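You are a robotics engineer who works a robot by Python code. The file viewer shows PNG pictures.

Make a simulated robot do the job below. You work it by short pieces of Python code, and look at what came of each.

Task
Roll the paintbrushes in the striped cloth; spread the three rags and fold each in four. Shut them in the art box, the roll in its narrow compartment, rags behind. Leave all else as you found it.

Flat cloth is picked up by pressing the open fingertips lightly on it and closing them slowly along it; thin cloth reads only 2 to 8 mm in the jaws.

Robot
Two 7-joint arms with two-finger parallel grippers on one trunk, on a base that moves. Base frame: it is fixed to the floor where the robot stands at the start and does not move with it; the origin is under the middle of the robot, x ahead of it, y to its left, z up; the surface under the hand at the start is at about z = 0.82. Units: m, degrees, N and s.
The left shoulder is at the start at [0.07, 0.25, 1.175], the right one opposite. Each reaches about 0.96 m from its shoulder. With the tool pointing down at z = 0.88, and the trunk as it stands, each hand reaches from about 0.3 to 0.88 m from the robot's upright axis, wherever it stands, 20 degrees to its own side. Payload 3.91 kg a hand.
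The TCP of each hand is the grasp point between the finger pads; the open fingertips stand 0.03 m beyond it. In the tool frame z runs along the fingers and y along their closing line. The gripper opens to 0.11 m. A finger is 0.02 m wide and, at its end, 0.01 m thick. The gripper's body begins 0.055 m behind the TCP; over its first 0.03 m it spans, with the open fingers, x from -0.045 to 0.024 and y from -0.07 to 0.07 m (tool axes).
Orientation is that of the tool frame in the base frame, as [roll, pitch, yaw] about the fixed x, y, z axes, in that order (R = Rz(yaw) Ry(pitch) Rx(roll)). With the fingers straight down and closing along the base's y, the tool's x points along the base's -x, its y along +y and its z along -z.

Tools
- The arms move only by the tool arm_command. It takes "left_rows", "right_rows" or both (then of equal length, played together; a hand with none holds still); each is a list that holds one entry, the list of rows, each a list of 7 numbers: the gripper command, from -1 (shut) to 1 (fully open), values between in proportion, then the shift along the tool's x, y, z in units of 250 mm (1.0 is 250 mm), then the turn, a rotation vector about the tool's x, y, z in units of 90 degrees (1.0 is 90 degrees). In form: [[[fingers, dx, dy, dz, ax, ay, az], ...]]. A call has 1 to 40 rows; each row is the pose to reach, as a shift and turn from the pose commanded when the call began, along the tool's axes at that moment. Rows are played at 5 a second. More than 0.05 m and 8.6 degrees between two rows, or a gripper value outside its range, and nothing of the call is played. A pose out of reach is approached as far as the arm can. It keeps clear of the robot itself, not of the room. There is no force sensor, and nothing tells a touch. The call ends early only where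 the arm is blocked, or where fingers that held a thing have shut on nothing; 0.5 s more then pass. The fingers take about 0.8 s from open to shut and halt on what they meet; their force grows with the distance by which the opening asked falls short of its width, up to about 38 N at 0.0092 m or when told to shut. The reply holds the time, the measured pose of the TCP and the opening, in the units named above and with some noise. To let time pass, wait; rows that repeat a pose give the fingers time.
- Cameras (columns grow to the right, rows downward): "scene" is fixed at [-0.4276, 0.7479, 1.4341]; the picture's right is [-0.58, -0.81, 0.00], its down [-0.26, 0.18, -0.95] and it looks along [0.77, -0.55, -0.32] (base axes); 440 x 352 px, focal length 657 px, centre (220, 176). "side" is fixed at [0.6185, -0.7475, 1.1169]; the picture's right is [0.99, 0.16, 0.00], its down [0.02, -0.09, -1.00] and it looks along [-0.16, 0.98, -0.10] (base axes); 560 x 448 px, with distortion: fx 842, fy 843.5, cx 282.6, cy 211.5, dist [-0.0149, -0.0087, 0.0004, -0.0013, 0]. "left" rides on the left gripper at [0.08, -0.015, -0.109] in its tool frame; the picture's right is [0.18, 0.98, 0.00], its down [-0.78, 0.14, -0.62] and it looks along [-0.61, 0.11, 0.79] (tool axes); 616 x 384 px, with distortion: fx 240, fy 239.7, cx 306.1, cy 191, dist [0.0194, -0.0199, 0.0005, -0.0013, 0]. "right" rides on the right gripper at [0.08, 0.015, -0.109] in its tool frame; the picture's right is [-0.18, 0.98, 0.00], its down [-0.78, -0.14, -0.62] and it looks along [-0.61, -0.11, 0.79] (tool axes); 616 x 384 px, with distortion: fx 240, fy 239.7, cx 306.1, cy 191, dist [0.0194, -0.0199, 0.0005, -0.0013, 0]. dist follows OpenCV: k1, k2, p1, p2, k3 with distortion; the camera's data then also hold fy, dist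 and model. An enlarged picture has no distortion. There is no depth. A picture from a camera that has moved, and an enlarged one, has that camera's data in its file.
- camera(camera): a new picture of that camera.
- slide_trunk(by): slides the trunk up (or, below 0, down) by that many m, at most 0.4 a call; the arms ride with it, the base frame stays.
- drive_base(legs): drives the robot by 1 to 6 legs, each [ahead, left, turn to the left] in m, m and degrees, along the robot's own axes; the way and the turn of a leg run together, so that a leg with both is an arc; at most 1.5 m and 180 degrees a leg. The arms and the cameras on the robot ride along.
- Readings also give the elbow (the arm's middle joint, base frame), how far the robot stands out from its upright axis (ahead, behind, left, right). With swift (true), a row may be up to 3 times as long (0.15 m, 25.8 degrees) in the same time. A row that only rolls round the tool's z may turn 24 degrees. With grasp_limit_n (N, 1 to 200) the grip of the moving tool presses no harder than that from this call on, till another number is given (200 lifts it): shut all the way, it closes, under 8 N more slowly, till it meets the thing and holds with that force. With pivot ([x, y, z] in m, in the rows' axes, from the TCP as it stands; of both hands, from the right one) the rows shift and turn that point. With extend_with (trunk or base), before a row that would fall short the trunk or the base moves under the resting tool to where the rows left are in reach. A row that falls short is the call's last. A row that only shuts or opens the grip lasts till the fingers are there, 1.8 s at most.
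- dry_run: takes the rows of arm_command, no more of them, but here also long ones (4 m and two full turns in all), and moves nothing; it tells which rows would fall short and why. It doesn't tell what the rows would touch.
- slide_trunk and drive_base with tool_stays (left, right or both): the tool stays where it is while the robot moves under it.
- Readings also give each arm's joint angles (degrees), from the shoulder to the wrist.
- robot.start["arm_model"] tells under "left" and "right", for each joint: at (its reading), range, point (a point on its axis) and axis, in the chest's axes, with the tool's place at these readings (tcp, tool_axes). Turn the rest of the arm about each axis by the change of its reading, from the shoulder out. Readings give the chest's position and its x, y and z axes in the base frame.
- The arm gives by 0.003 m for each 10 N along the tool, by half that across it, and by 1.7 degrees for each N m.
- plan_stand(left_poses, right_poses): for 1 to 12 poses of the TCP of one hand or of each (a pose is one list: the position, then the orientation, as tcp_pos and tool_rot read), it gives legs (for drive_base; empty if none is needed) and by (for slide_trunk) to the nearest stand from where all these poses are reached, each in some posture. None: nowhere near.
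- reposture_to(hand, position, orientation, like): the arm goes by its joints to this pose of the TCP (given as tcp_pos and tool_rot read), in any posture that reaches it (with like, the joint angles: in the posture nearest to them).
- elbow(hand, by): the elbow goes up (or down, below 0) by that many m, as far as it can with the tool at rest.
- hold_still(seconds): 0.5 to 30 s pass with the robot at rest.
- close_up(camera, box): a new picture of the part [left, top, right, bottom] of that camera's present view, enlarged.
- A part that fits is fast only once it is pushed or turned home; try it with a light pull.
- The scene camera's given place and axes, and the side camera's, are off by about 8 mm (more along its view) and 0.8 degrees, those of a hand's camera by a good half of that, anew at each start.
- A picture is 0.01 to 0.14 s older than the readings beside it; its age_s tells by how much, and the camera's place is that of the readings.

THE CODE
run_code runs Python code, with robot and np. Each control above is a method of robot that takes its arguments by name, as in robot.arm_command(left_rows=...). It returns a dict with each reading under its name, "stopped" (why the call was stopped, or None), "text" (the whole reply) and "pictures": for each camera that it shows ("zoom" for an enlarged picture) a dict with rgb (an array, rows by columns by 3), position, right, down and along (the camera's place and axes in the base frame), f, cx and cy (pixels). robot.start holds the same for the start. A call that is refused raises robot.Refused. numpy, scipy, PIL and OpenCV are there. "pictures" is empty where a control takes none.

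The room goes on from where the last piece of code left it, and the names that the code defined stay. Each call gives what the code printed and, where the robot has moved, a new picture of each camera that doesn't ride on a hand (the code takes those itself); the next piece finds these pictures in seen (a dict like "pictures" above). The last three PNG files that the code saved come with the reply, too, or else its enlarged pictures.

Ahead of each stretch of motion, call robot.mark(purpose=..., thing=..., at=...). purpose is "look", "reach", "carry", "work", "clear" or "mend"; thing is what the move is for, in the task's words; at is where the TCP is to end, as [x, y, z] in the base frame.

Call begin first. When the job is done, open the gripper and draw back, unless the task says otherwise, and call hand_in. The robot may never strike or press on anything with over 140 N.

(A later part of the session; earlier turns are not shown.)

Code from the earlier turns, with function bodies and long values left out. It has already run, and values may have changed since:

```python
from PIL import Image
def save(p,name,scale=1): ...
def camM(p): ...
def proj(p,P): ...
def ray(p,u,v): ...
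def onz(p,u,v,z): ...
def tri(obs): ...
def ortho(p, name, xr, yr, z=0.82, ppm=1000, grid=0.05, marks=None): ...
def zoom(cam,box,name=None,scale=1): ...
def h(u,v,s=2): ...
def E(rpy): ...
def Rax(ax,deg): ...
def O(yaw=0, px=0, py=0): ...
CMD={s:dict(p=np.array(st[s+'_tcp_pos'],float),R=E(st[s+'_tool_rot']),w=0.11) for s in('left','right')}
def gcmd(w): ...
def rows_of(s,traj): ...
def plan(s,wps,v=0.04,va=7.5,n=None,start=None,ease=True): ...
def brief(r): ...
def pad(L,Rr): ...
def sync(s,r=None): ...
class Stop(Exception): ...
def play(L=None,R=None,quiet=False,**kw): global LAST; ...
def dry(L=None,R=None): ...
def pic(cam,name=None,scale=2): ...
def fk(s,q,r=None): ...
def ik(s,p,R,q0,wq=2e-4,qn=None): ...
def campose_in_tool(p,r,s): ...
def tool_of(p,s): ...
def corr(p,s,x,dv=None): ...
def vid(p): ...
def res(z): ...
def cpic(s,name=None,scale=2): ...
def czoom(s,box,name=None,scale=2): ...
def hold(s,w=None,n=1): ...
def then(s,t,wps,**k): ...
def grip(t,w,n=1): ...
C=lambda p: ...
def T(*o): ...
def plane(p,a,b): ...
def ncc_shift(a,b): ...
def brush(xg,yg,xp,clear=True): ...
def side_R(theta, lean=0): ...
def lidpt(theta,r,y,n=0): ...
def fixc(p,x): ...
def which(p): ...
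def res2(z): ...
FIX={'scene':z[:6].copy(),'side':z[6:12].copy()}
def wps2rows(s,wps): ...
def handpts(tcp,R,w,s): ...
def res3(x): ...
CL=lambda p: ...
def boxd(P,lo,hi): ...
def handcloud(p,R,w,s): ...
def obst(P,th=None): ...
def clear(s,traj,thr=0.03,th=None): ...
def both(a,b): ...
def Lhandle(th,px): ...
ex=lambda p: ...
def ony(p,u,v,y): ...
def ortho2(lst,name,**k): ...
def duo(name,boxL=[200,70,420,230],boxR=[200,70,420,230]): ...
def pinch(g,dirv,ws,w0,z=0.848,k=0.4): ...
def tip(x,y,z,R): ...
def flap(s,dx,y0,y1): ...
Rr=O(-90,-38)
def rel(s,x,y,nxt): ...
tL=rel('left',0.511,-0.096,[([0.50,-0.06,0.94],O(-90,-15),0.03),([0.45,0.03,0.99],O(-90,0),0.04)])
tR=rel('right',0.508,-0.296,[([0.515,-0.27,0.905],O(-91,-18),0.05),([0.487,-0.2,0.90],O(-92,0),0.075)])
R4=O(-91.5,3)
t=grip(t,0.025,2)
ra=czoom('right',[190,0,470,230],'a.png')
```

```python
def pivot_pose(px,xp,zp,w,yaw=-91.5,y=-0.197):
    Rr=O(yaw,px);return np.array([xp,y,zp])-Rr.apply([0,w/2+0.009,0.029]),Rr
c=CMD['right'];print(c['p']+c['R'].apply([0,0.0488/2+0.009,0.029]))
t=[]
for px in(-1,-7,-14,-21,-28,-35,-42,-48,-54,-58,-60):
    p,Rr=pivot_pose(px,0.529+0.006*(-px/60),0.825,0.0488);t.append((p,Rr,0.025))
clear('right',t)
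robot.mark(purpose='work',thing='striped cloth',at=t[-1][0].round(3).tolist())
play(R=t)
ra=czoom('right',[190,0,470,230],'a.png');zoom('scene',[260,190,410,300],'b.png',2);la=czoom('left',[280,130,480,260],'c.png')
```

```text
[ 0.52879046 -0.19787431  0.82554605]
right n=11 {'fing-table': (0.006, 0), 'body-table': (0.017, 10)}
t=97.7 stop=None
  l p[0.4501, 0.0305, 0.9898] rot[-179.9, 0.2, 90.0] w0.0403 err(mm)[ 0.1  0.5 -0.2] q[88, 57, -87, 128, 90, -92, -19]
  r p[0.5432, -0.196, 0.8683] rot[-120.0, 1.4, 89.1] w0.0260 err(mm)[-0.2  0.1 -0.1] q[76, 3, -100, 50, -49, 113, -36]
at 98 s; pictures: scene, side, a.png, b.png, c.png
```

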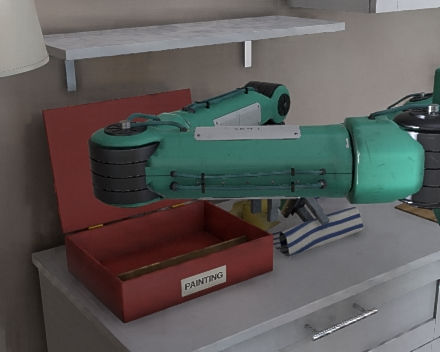

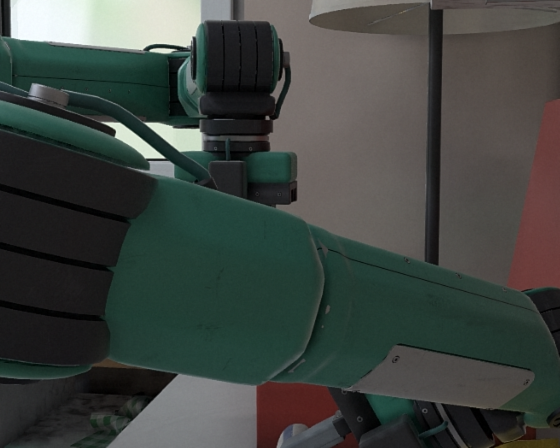

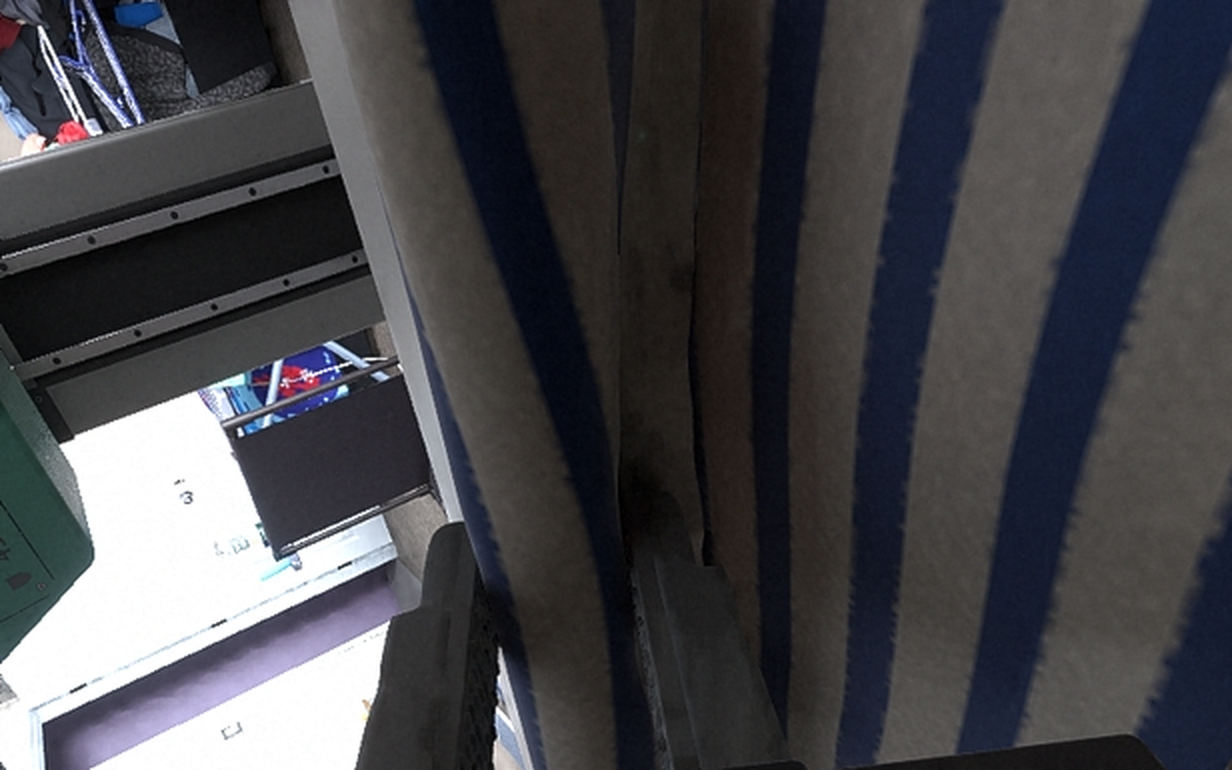

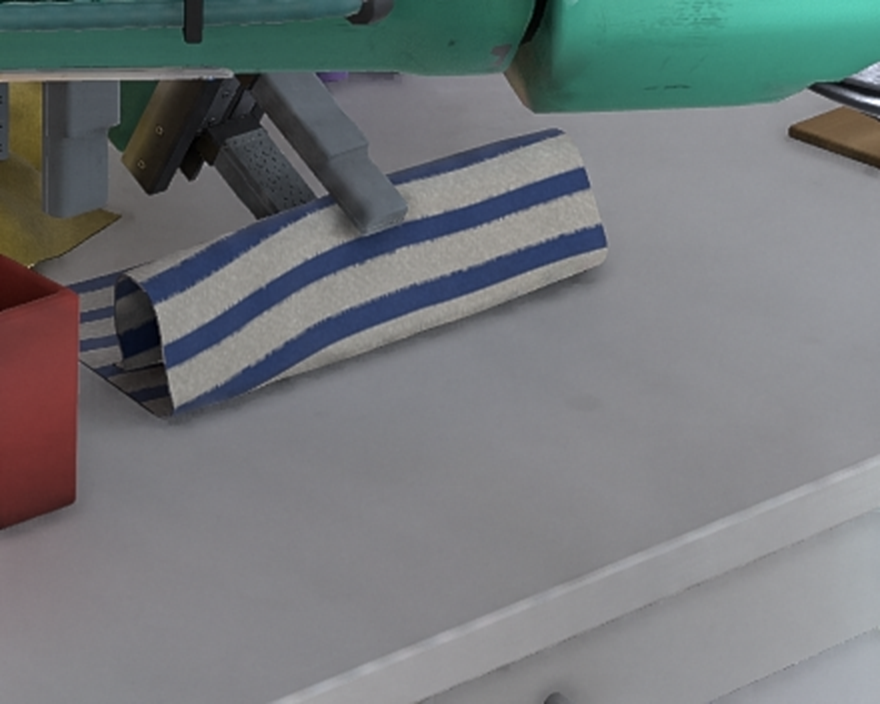

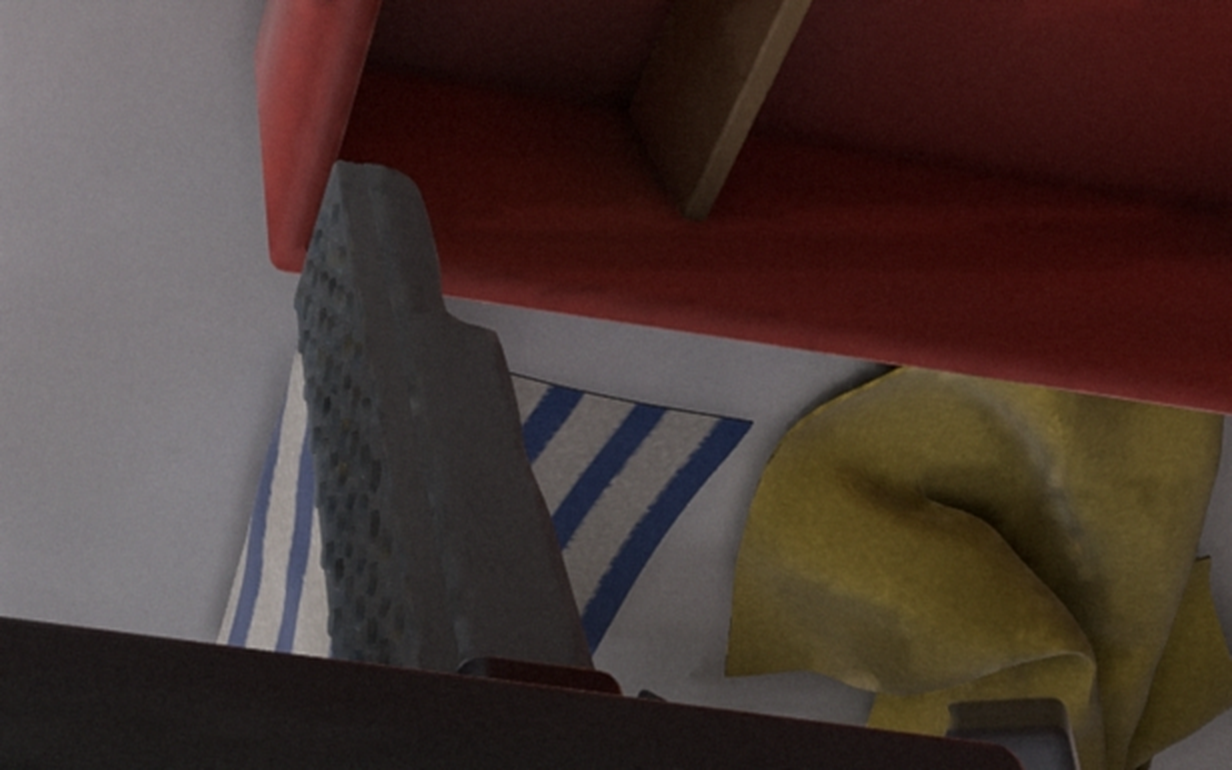

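```python
SC=lambda p:fixc(p,FIX['scene'])
zq=SC(zoom('scene',[268,222,328,270],'a.png',2))
ra=cpic('right')
Image.fromarray(np.clip((ra['rgb']/255.)**0.55*255,0,255).astype(np.uint8)).resize((1232,768),Image.LANCZOS).save('b.png')
zr=czoom('right',[280,0,400,110]);Image.fromarray(np.clip((zr['rgb']/255.)**0.5*255,0,255).astype(np.uint8)).resize((1232,768),Image.LANCZOS).save('c.png')
```

```text
at 98 s; pictures: a.png, b.png, c.png
```

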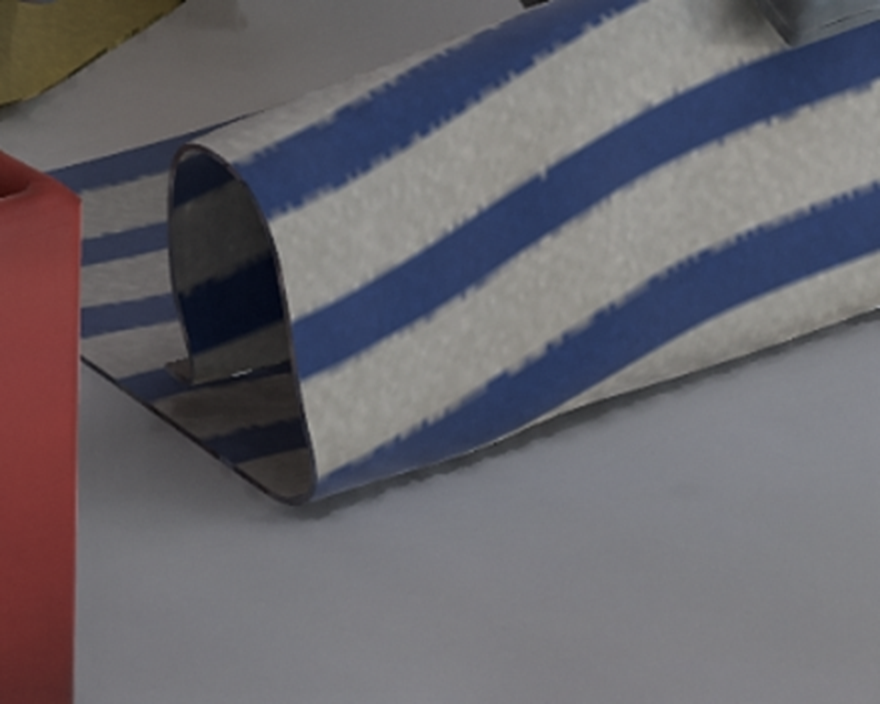

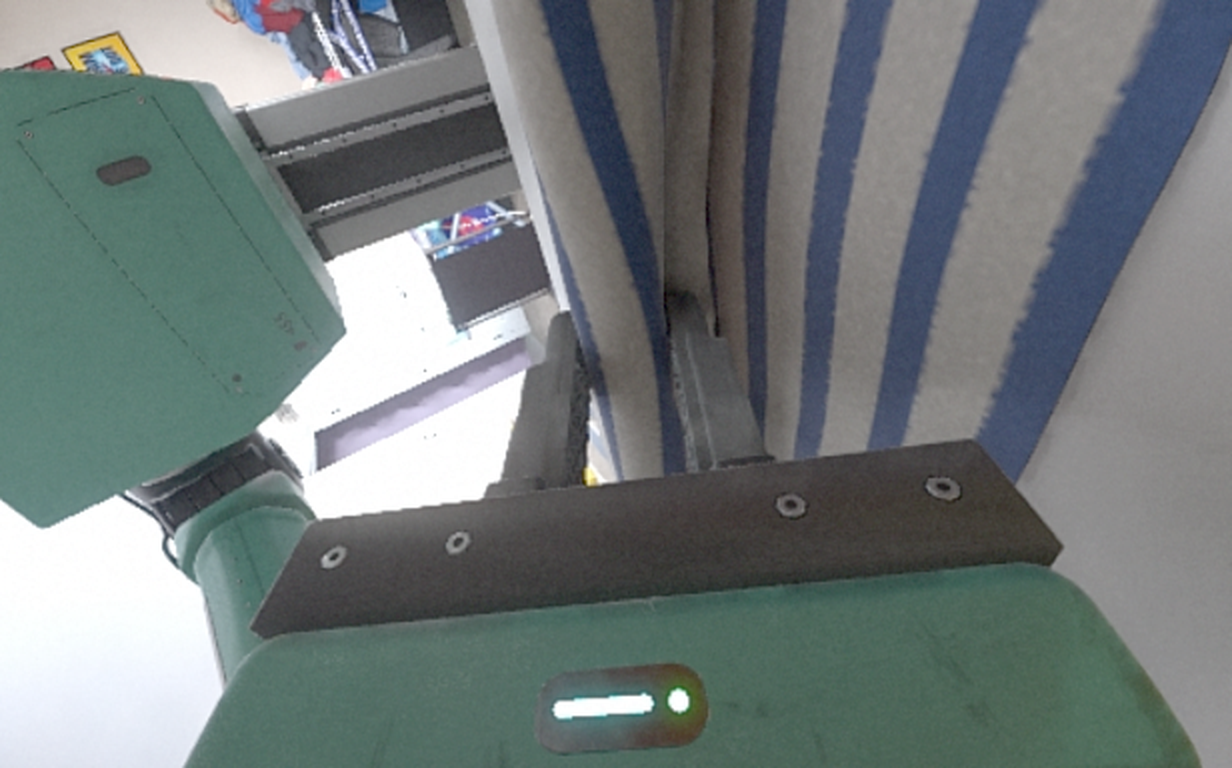

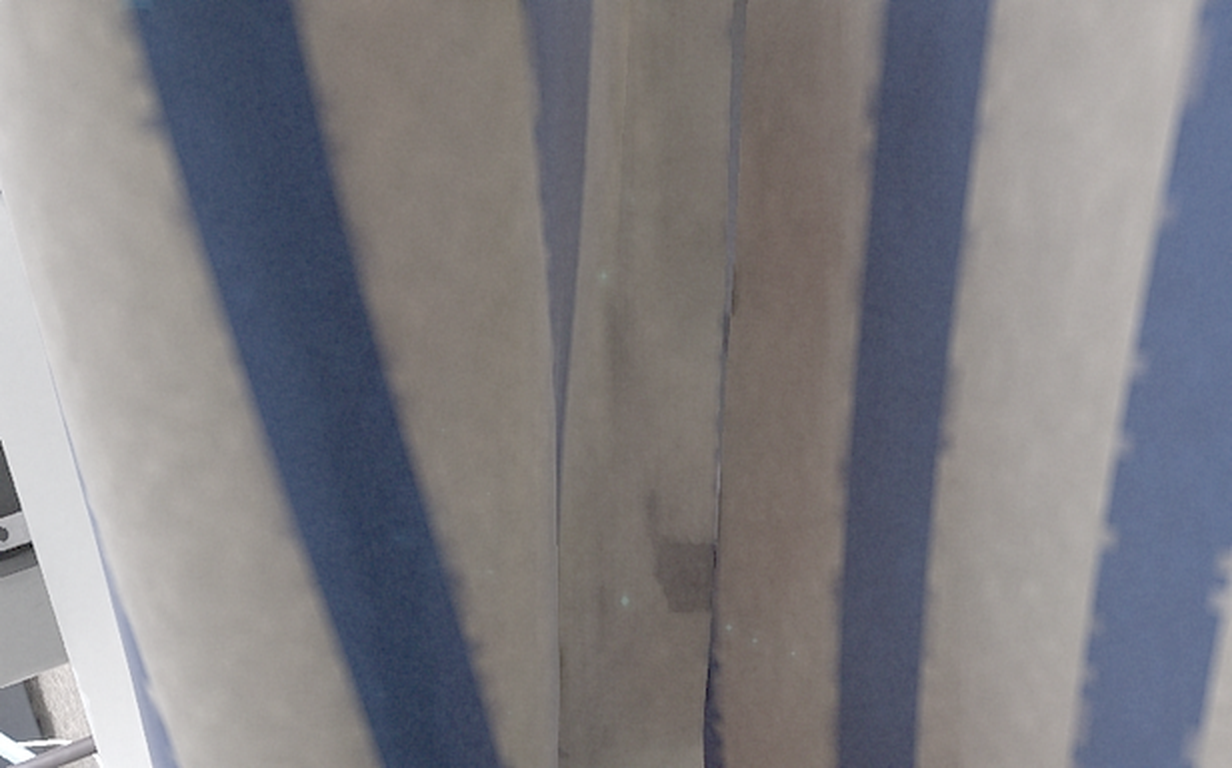

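```python
for nm,uv in dict(bottom=(290,503),rearlow=(316,470),mid=(292,330),hi=(245,175),top=(190,145),front=(170,250),flap=(192,380),flapend=(168,365),flat=(85,358)).items():
    print(nm,ony(zq,*h(*uv),-0.088).round(3))
print(onz(zq,*h(85,358),0.82).round(3),onz(zq,*h(270,495),0.821).round(3))
c=CMD['right']
for sg in(-1,1):print('tip',(c['p']+c['R'].apply([0,sg*0.013,0.03])).round(3))
print('stripe near flap',onz(ra,*h(757,150),0.82).round(3),'flap edge (if z=.835/.82)',onz(ra,*h(712,150),0.835).round(3),onz(ra,*h(712,150),0.82).round(3),'far edge',onz(ra,*h(1150,260),0.82).round(3))
dry(R=[(c['p']+[0.01,0,0],O(-91.5,-68),0.02),(c['p']+[0.02,0,0],O(-91.5,-72),0.02)])
```

```text
bottom [ 0.509 -0.088  0.82 ]
rearlow [ 0.504 -0.088  0.828]
mid [ 0.51  -0.088  0.847]
hi [ 0.521 -0.088  0.868]
top [ 0.533 -0.088  0.868]
front [ 0.537 -0.088  0.85 ]
flap [ 0.531 -0.088  0.831]
flapend [ 0.537 -0.088  0.832]
flat [ 0.555 -0.088  0.826]
[ 0.565 -0.096  0.82 ] [ 0.512 -0.086  0.821]
tip [ 0.511 -0.196  0.865]
tip [ 0.524 -0.196  0.842]
stripe near flap [ 0.544 -0.147  0.82 ] flap edge (if z=.835/.82) [ 0.545 -0.143  0.835] [ 0.526 -0.149  0.82 ] far edge [ 0.622 -0.155  0.82 ]
right hand would fall short: row 2 (row 2: joint 6 at its end (1 is at the shoulder); short by 0.01 m and 5.0 degrees; no clear posture reaches the last pose from here; it does with the base 0.1 m ahead and 0.0 to the left; it does with the tool turned by [9.0, -1.0, -29.0] degrees about the base axes; with extend_with the robot looks for a place from which the rows are in reach)
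at 98 s; pictures: scene, side
```

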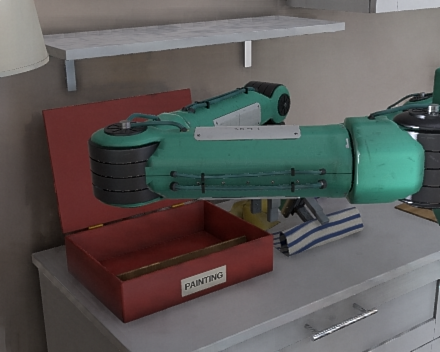

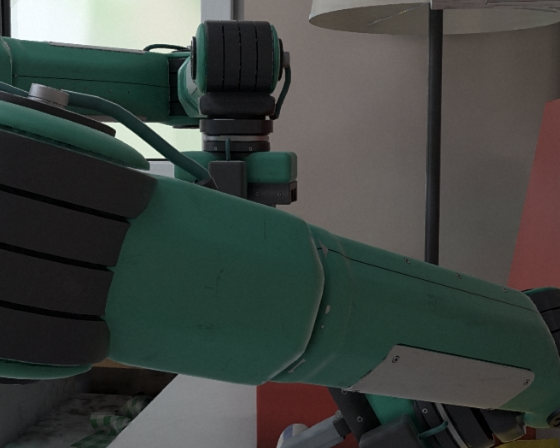

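```python
def dense(p,R,w,s):
    sy=-1 if s=='left' else 1
    def bx(lo,hi):
        g=[np.linspace(a,b,max(2,int((b-a)/0.008)+1)) for a,b in zip(lo,hi)]
        P=np.stack(np.meshgrid(*g,indexing='ij'),-1).reshape(-1,3);return P
    f=np.r_[bx([-.01,w/2,-.055],[.01,w/2+.016,.03]),bx([-.01,-w/2-.016,-.055],[.01,-w/2,.03])]
    b=np.r_[bx([-.024,-.07,-.11],[.024,.07,-.055]),bx([-.045,-.02,-.1],[-.024,.02,-.055])]
    c=np.r_[bx([.065,sy*.015-.02,-.149],[.115,sy*.015+.02,-.097]),bx([.03,sy*.015-.01,-.14],[.07,sy*.015+.01,-.125])]
    a=np.radians(np.arange(0,360,15));wr=np.array([[.05*np.cos(t),.05*np.sin(t),z] for t in a for z in np.arange(-.23,-.11,.01)])
    return {k:np.array(p)+R.apply(v) for k,v in dict(fing=f,body=b,cam=c,wrist=wr).items()}
from scipy.spatial import cKDTree
def both(a,b):
    a,b=pad(a,b);m=(9,)
    for i,(x,y) in enumerate(zip(a,b)):
        A=dense(*x,'left');B=dense(*y,'right')
        for kb in B:
            tr=cKDTree(B[kb])
            for ka in A:
                d=tr.query(A[ka])[0].min()
                if d<m[0]:m=(round(float(d),3),ka,kb,i)
    print('hands',m);return m[0]
R4=O(-91.5,4)
for yl in(-0.13,-0.14):
    tL=plan('left',[(tip(0.50,-0.10,0.92,R4),R4,0.065),(tip(0.527,yl,0.88,R4),R4,0.068),(tip(0.527,yl,0.8235,R4),R4,0.068)],v=0.03)
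    clear('left',tL);both(tL,hold('right'));dry(L=tL)
```

```text
left n=10 {'fing-table': (0.003, 9)}
hands (0.014, 'body', 'fing', 9)
every row is in reach
left n=10 {'fing-table': (0.003, 9)}
hands (0.005, 'body', 'body', 7)
every row is in reach
at 98 s; pictures: scene, side
```

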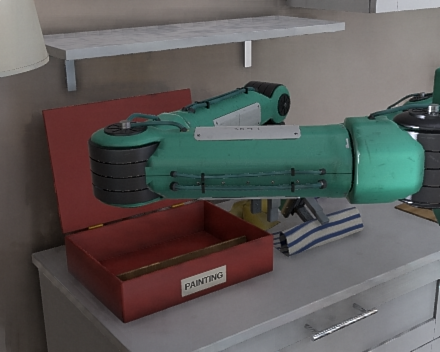

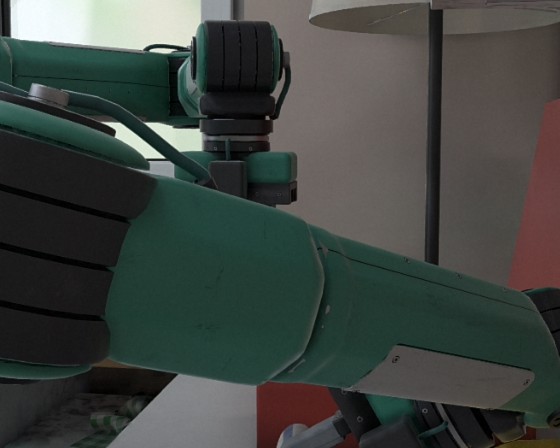

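```python
yl=-0.13
tL=plan('left',[(tip(0.495,-0.09,0.925,R4),R4,0.06),(tip(0.525,yl,0.885,R4),R4,0.066)],v=0.035)
clear('left',tL);both(tL,hold('right'))
robot.mark(purpose='reach',thing='striped cloth',at=tip(0.522,yl,0.8235,R4).round(3).tolist())
play(L=tL)
la=czoom('left',[200,60,440,230],'a.png');zoom('scene',[260,190,410,300],'b.png',2);
```

```text
left n=7 {}
hands (0.014, 'body', 'body', 6)
t=99.8 stop=None
  l p[0.5231, -0.1309, 0.9146] rot[176.3, -0.1, 88.6] w0.0644 err(mm)[ 0.2 -0.9 -0.3] q[83, 30, -92, 110, 78, -86, -11]
  r p[0.543, -0.1964, 0.8683] rot[-120.1, 1.4, 89.1] w0.0260 err(mm)[-0.4 -0.3 -0.1] q[76, 3, -101, 51, -48, 113, -36]
at 100 s; pictures: scene, side, a.png, b.png
```

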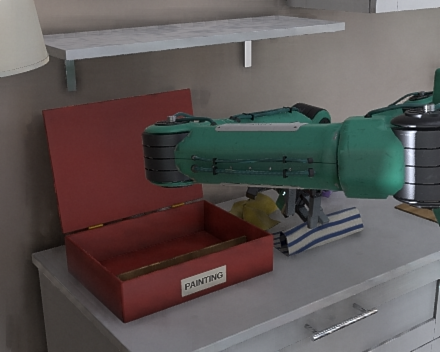

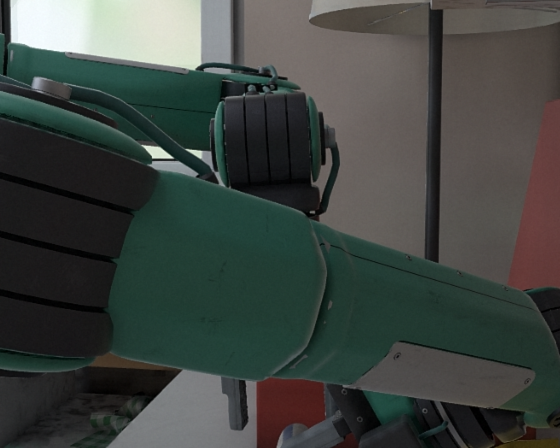

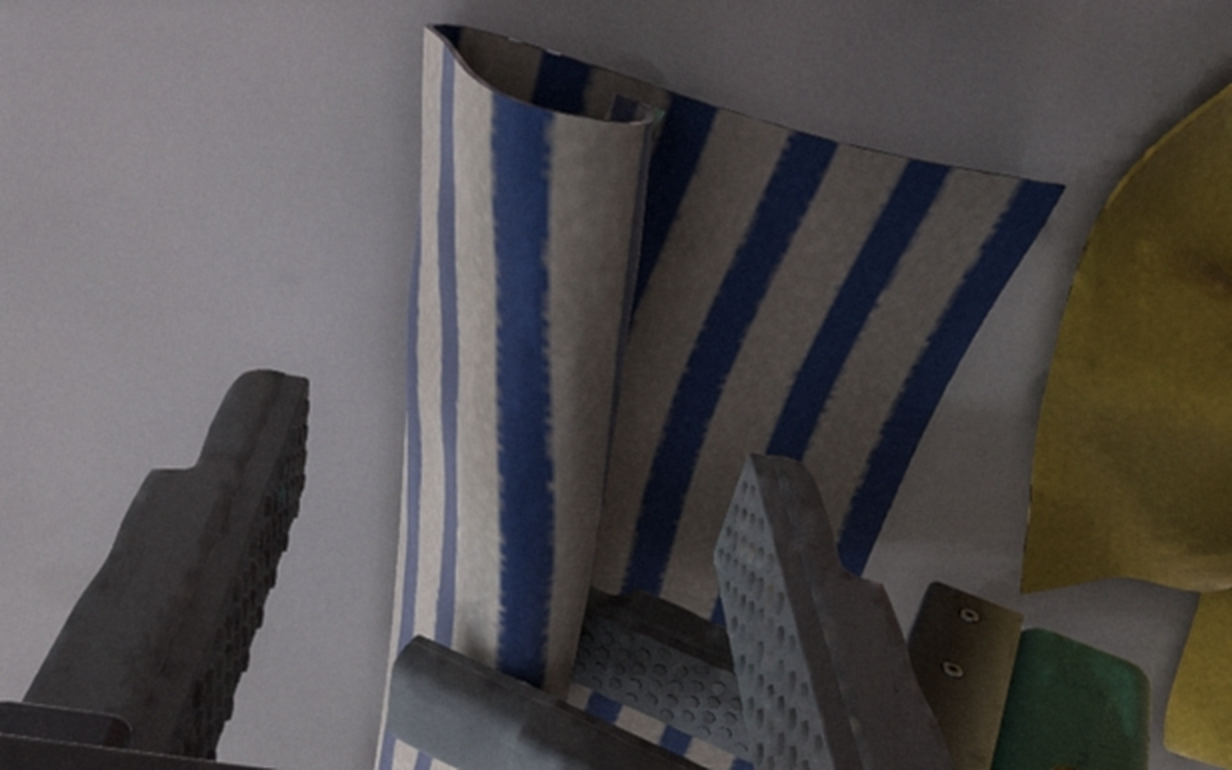

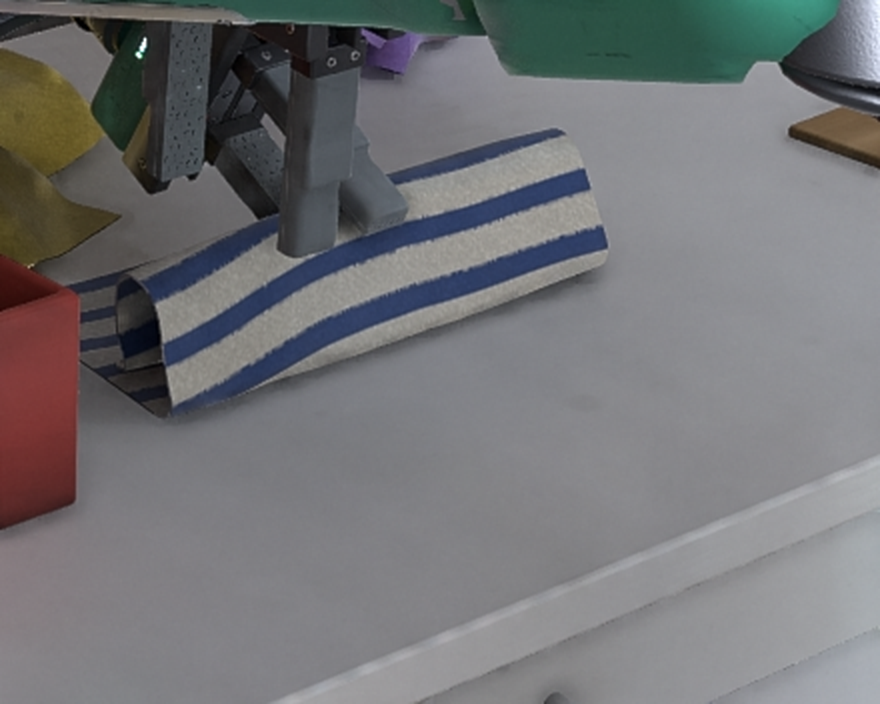

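```python
t=plan('left',[(tip(0.523,yl,0.8235,R4),R4,0.06)],v=0.02)
for w,x in((0.05,0.523),(0.04,0.5225),(0.032,0.522),(0.024,0.521),(0.014,0.521)):t.append((tip(x,yl,0.8232,R4),R4,w))
t=grip(t,0.014,3)
play(L=t,grasp_limit_n=12)
la=czoom('left',[200,60,440,230],'a.png');zoom('scene',[260,190,410,300],'b.png',2);
```

```text
t=105.2 stop=None
  l p[0.5183, -0.1301, 0.8533] rot[176.1, -0.1, 88.5] w0.0158 err(mm)[-0.6 -0.1  0.2] q[78, 29, -96, 108, 72, -82, -10]
  r p[0.5435, -0.1964, 0.8686] rot[-120.1, 1.4, 89.1] w0.0253 err(mm)[ 0.1 -0.3  0.2] q[76, 3, -101, 50, -48, 113, -37]
at 105 s; pictures: scene, side, a.png, b.png
```

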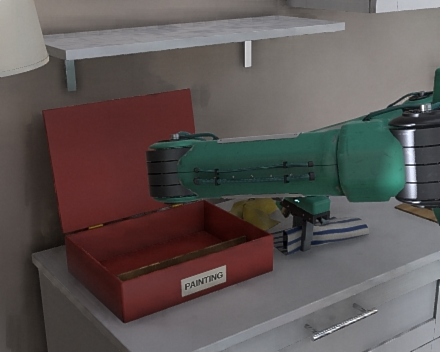

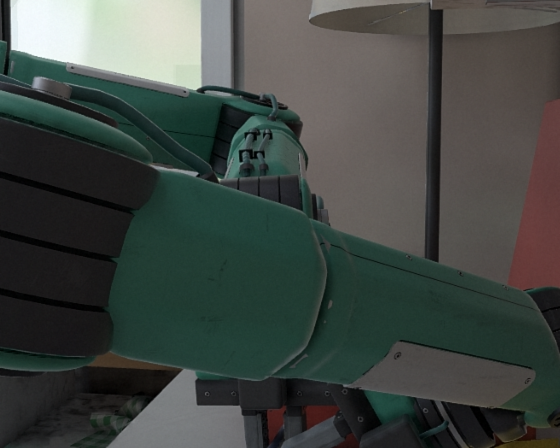

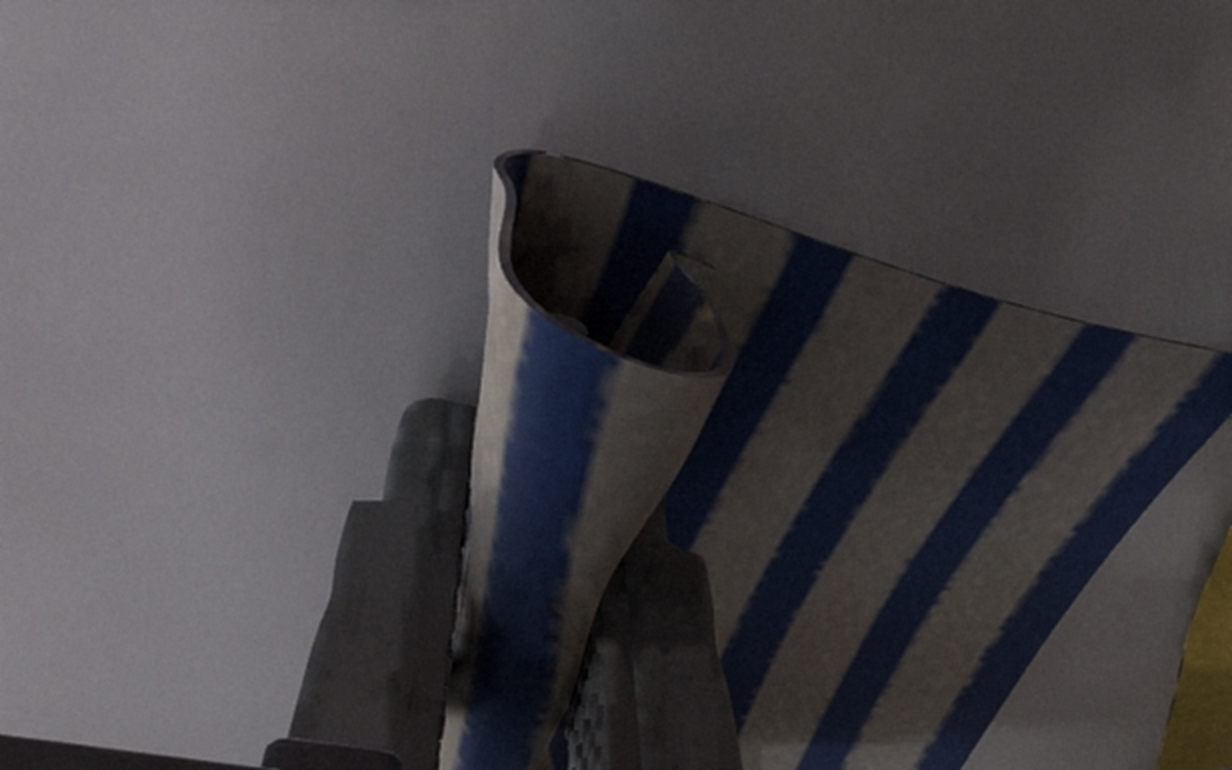

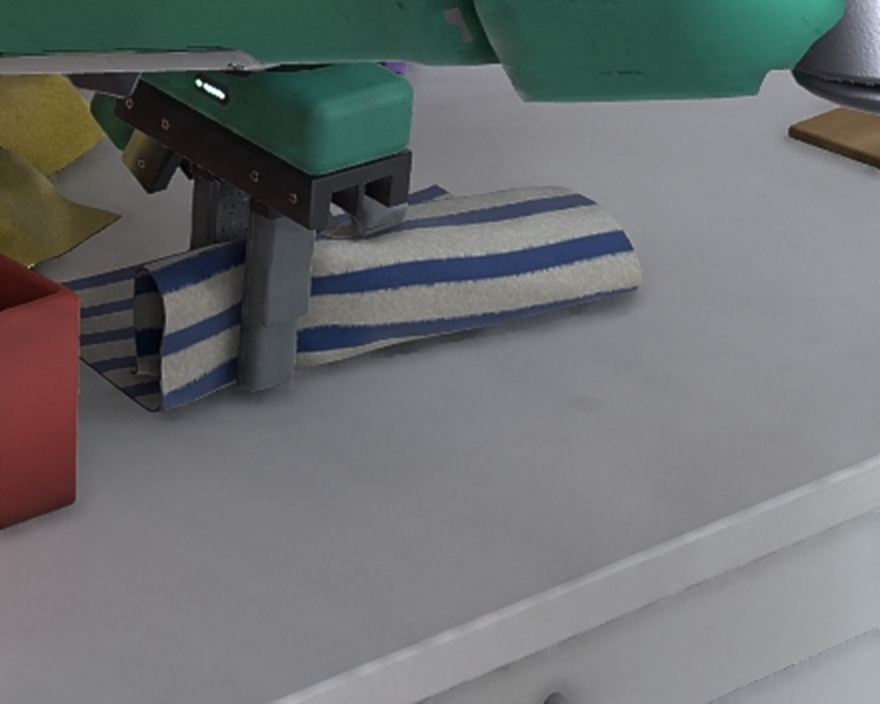

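```python
def bright(p,name,g=0.6,s=2):
    a=np.clip((p['rgb']/255.)**g*255,0,255).astype(np.uint8);Image.fromarray(a).resize((a.shape[1]*s,a.shape[0]*s),Image.LANCZOS).save(name)
ra=cpic('right');bright(ra,'a.png')
la=czoom('left',[280,95,360,165]);bright(la,'b.png',0.45)
zq=SC(zoom('scene',[260,190,410,300]))
print(ony(zq,*h(640,285),-0.305).round(3),ony(zq,*h(570,190),-0.305).round(3),onz(zq,*h(440,187),0.82).round(3))
```

```text
[ 0.481 -0.305  0.825] [ 0.519 -0.305  0.851] [ 0.605 -0.322  0.82 ]
at 105 s; pictures: a.png, b.png
```

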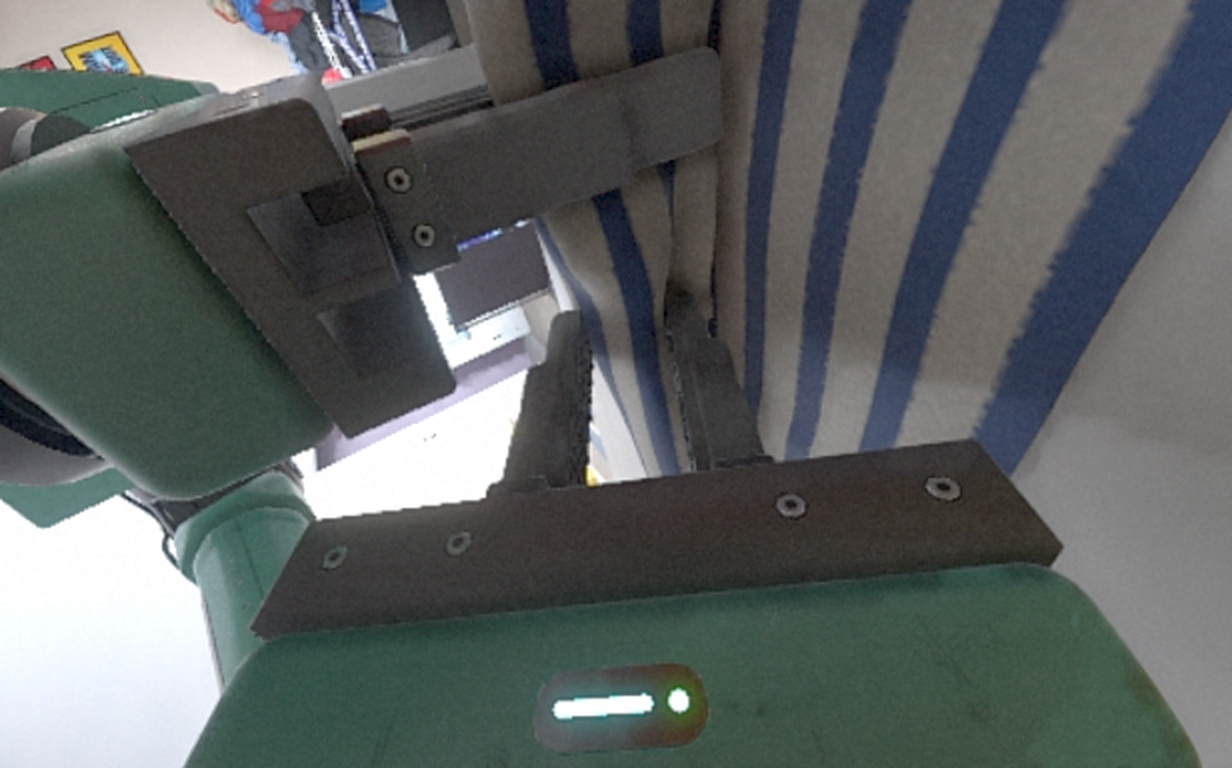

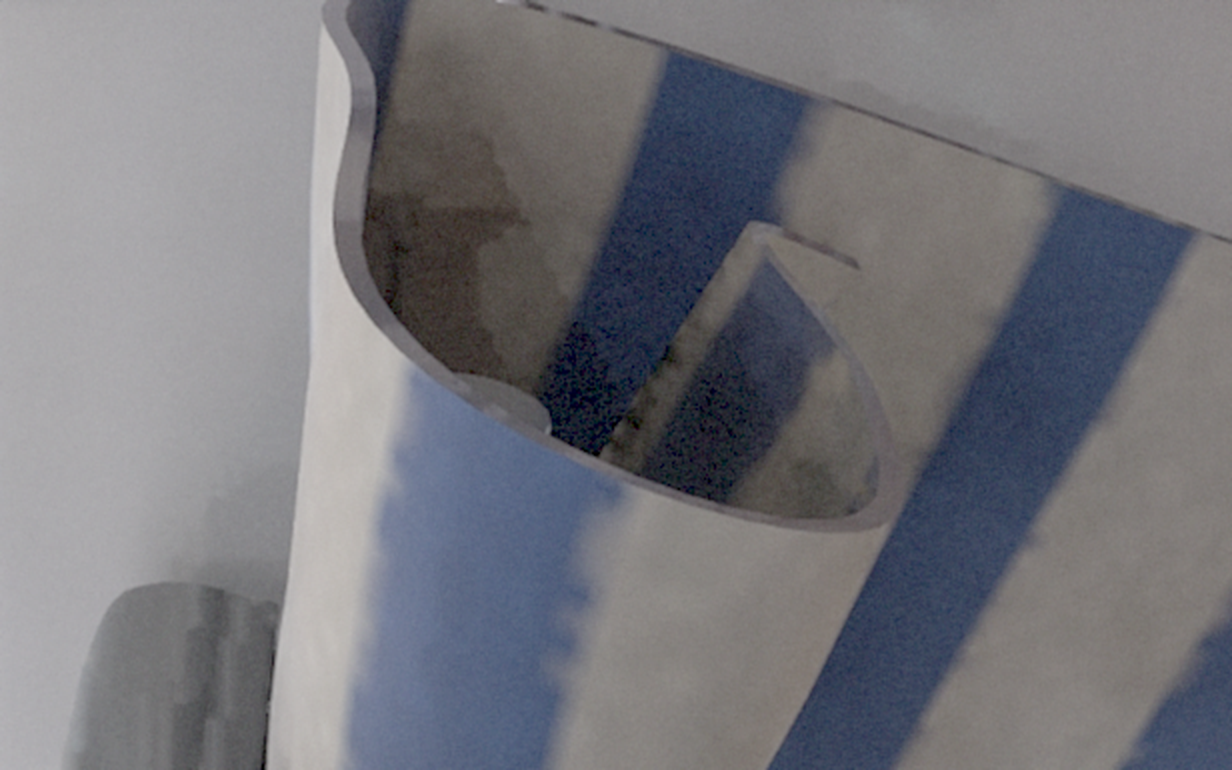

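```python
c=CMD['right'];RT=O(-91.5,4,22);yr=-0.262
t=[(c['p']+[0.002,0,0.002],c['R'],0.032)]
t=then('right',t,[(c['p']-c['R'].apply([0,0,0.035])+[0,-0.004,0.006],None,0.034),(tip(0.55,-0.255,0.895,O(-91.5,-35,12)),O(-91.5,-35,12),0.05),(tip(0.518,yr-0.012,0.885,RT),RT,0.075)],v=0.03,va=8)
t2=then('right',t[-1:],[(tip(0.512,yr,0.8272,RT),RT,0.075)],v=0.02)
clear('right',t+t2);both(hold('left'),t+t2)
robot.mark(purpose='reach',thing='striped cloth',at=t2[-1][0].round(3).tolist())
play(R=t)
ra=cpic('right');bright(ra,'a.png',0.8);zoom('scene',[260,190,410,300],'b.png',2)
ortho2([(ra,(0.44,0.64),(-0.35,-0.15))],'c.png',z=0.83,ppm=4000,grid=0.02)
```

```text
right n=17 {'fing-table': (0.003, 16), 'body-table': (0.019, 0)}
hands (0.013, 'body', 'fing', 1)
t=108.8 stop=None
  l p[0.5185, -0.1309, 0.8532] rot[176.1, -0.2, 88.6] w0.0150 err(mm)[-0.4 -0.9  0.1] q[78, 29, -96, 108, 72, -82, -10]
  r p[0.5152, -0.2856, 0.9126] rot[176.3, -22.1, 89.8] w0.0752 err(mm)[-0.9 -0.4 -0.1] q[90, 41, -104, 115, -93, 55, -15]
at 109 s; pictures: scene, side, a.png, b.png, c.png
```

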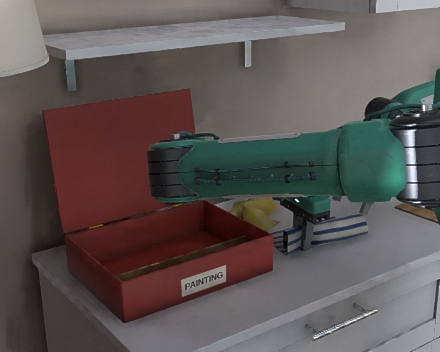

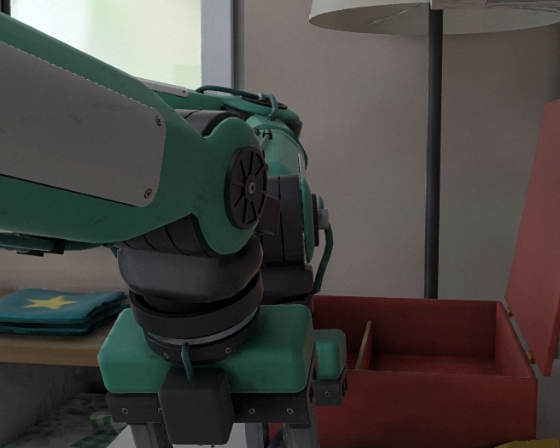

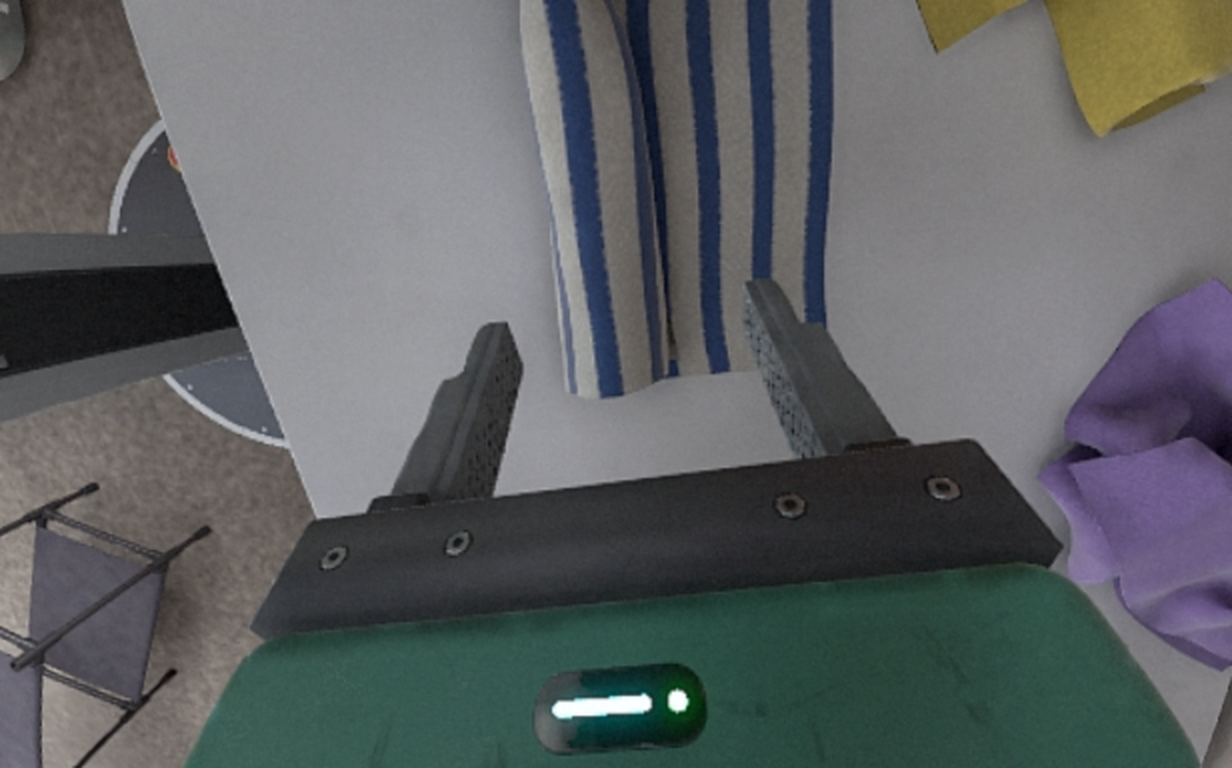

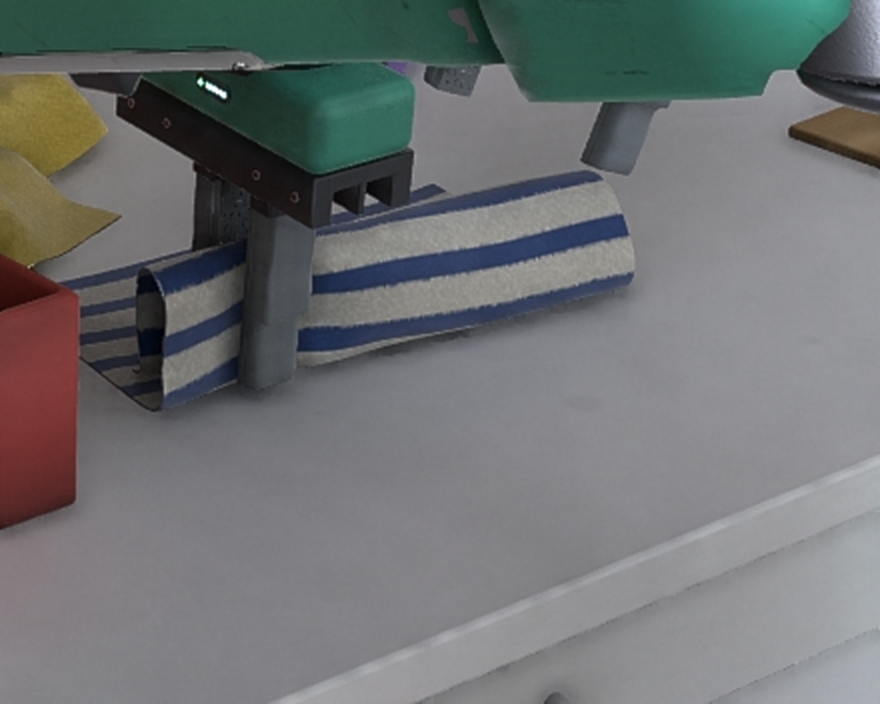

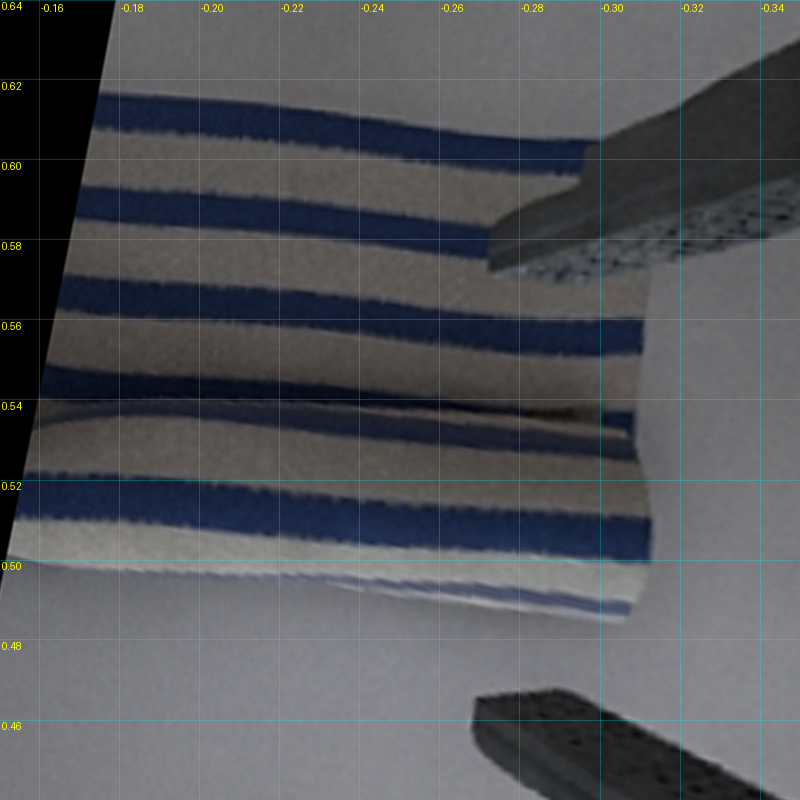

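```python
zr=czoom('right',[280,90,380,205]);bright(zr,'a.png',0.5)
zr=czoom('right',[260,0,380,100]);bright(zr,'b.png',0.5)
```

```text
at 109 s; pictures: a.png, b.png
```

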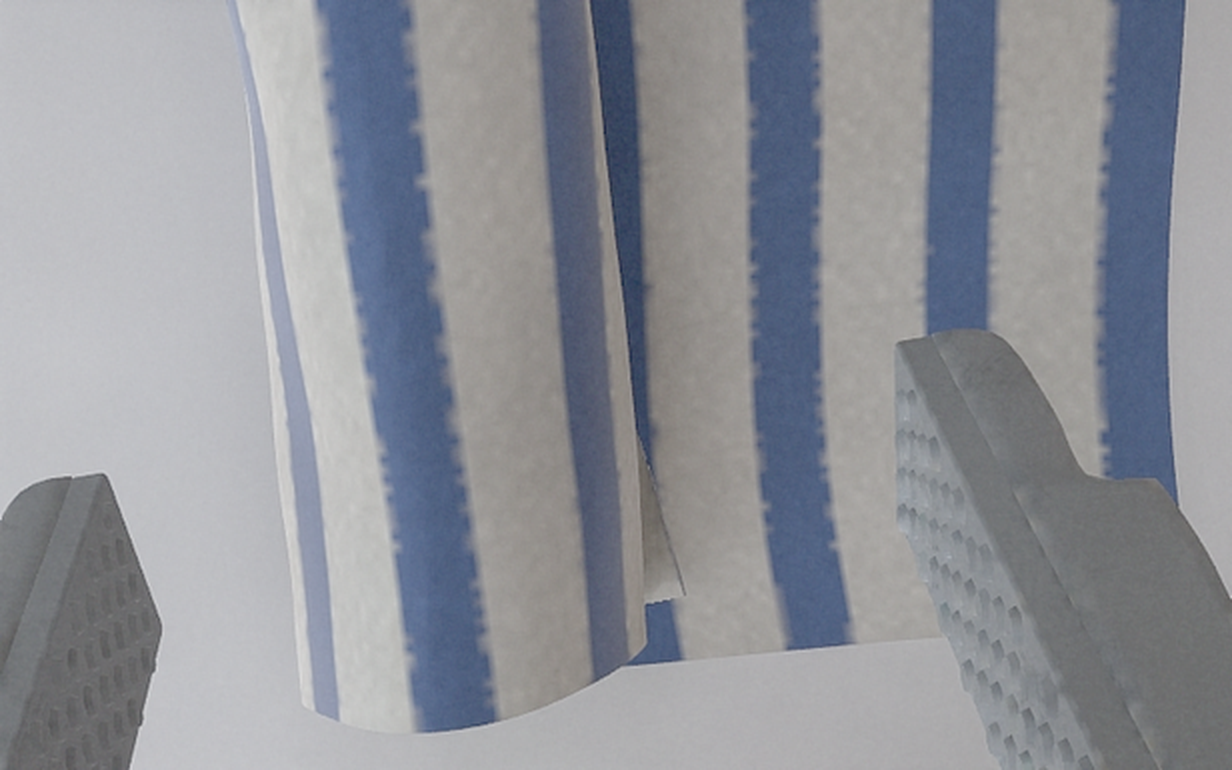

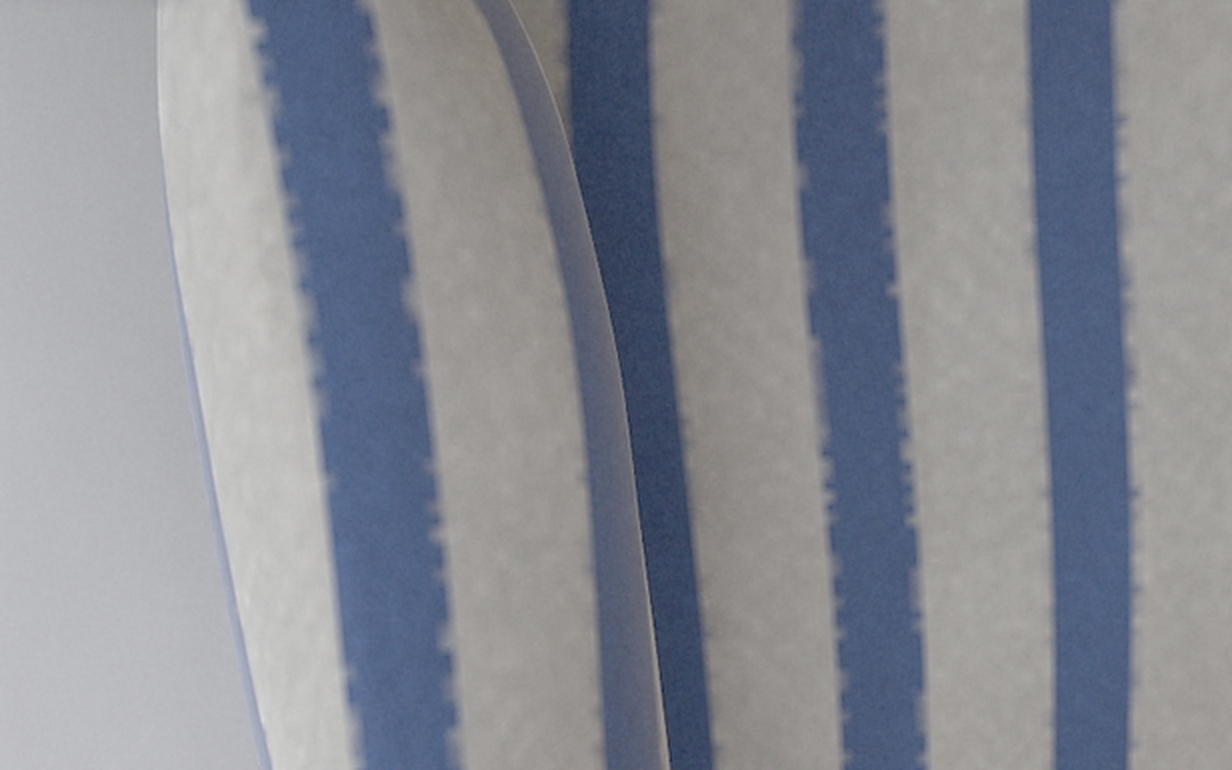

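```python
t=plan('right',[(tip(0.514,yr-0.004,0.85,RT),RT,0.068),(tip(0.514,yr,0.8272,RT),RT,0.064)],v=0.022)
for w,x in((0.054,0.515),(0.044,0.516),(0.035,0.517),(0.027,0.5175),(0.018,0.5175)):t.append((tip(x,yr,0.827,RT),RT,w))
t=grip(t,0.018,3)
play(R=t,grasp_limit_n=14)
ra=czoom('right',[200,0,440,230]);bright(ra,'a.png',0.8);zoom('scene',[260,190,410,300],'b.png',2);
```

```text
t=114.4 stop=None
  l p[0.5185, -0.1308, 0.8532] rot[176.1, -0.2, 88.7] w0.0148 err(mm)[-0.4 -0.8  0.1] q[78, 29, -96, 108, 72, -82, -10]
  r p[0.5146, -0.2738, 0.8543] rot[176.5, -22.2, 89.7] w0.0182 err(mm)[-1.  -0.6 -0.4] q[85, 38, -107, 112, -99, 51, -14]
at 114 s; pictures: scene, side, a.png, b.png
```

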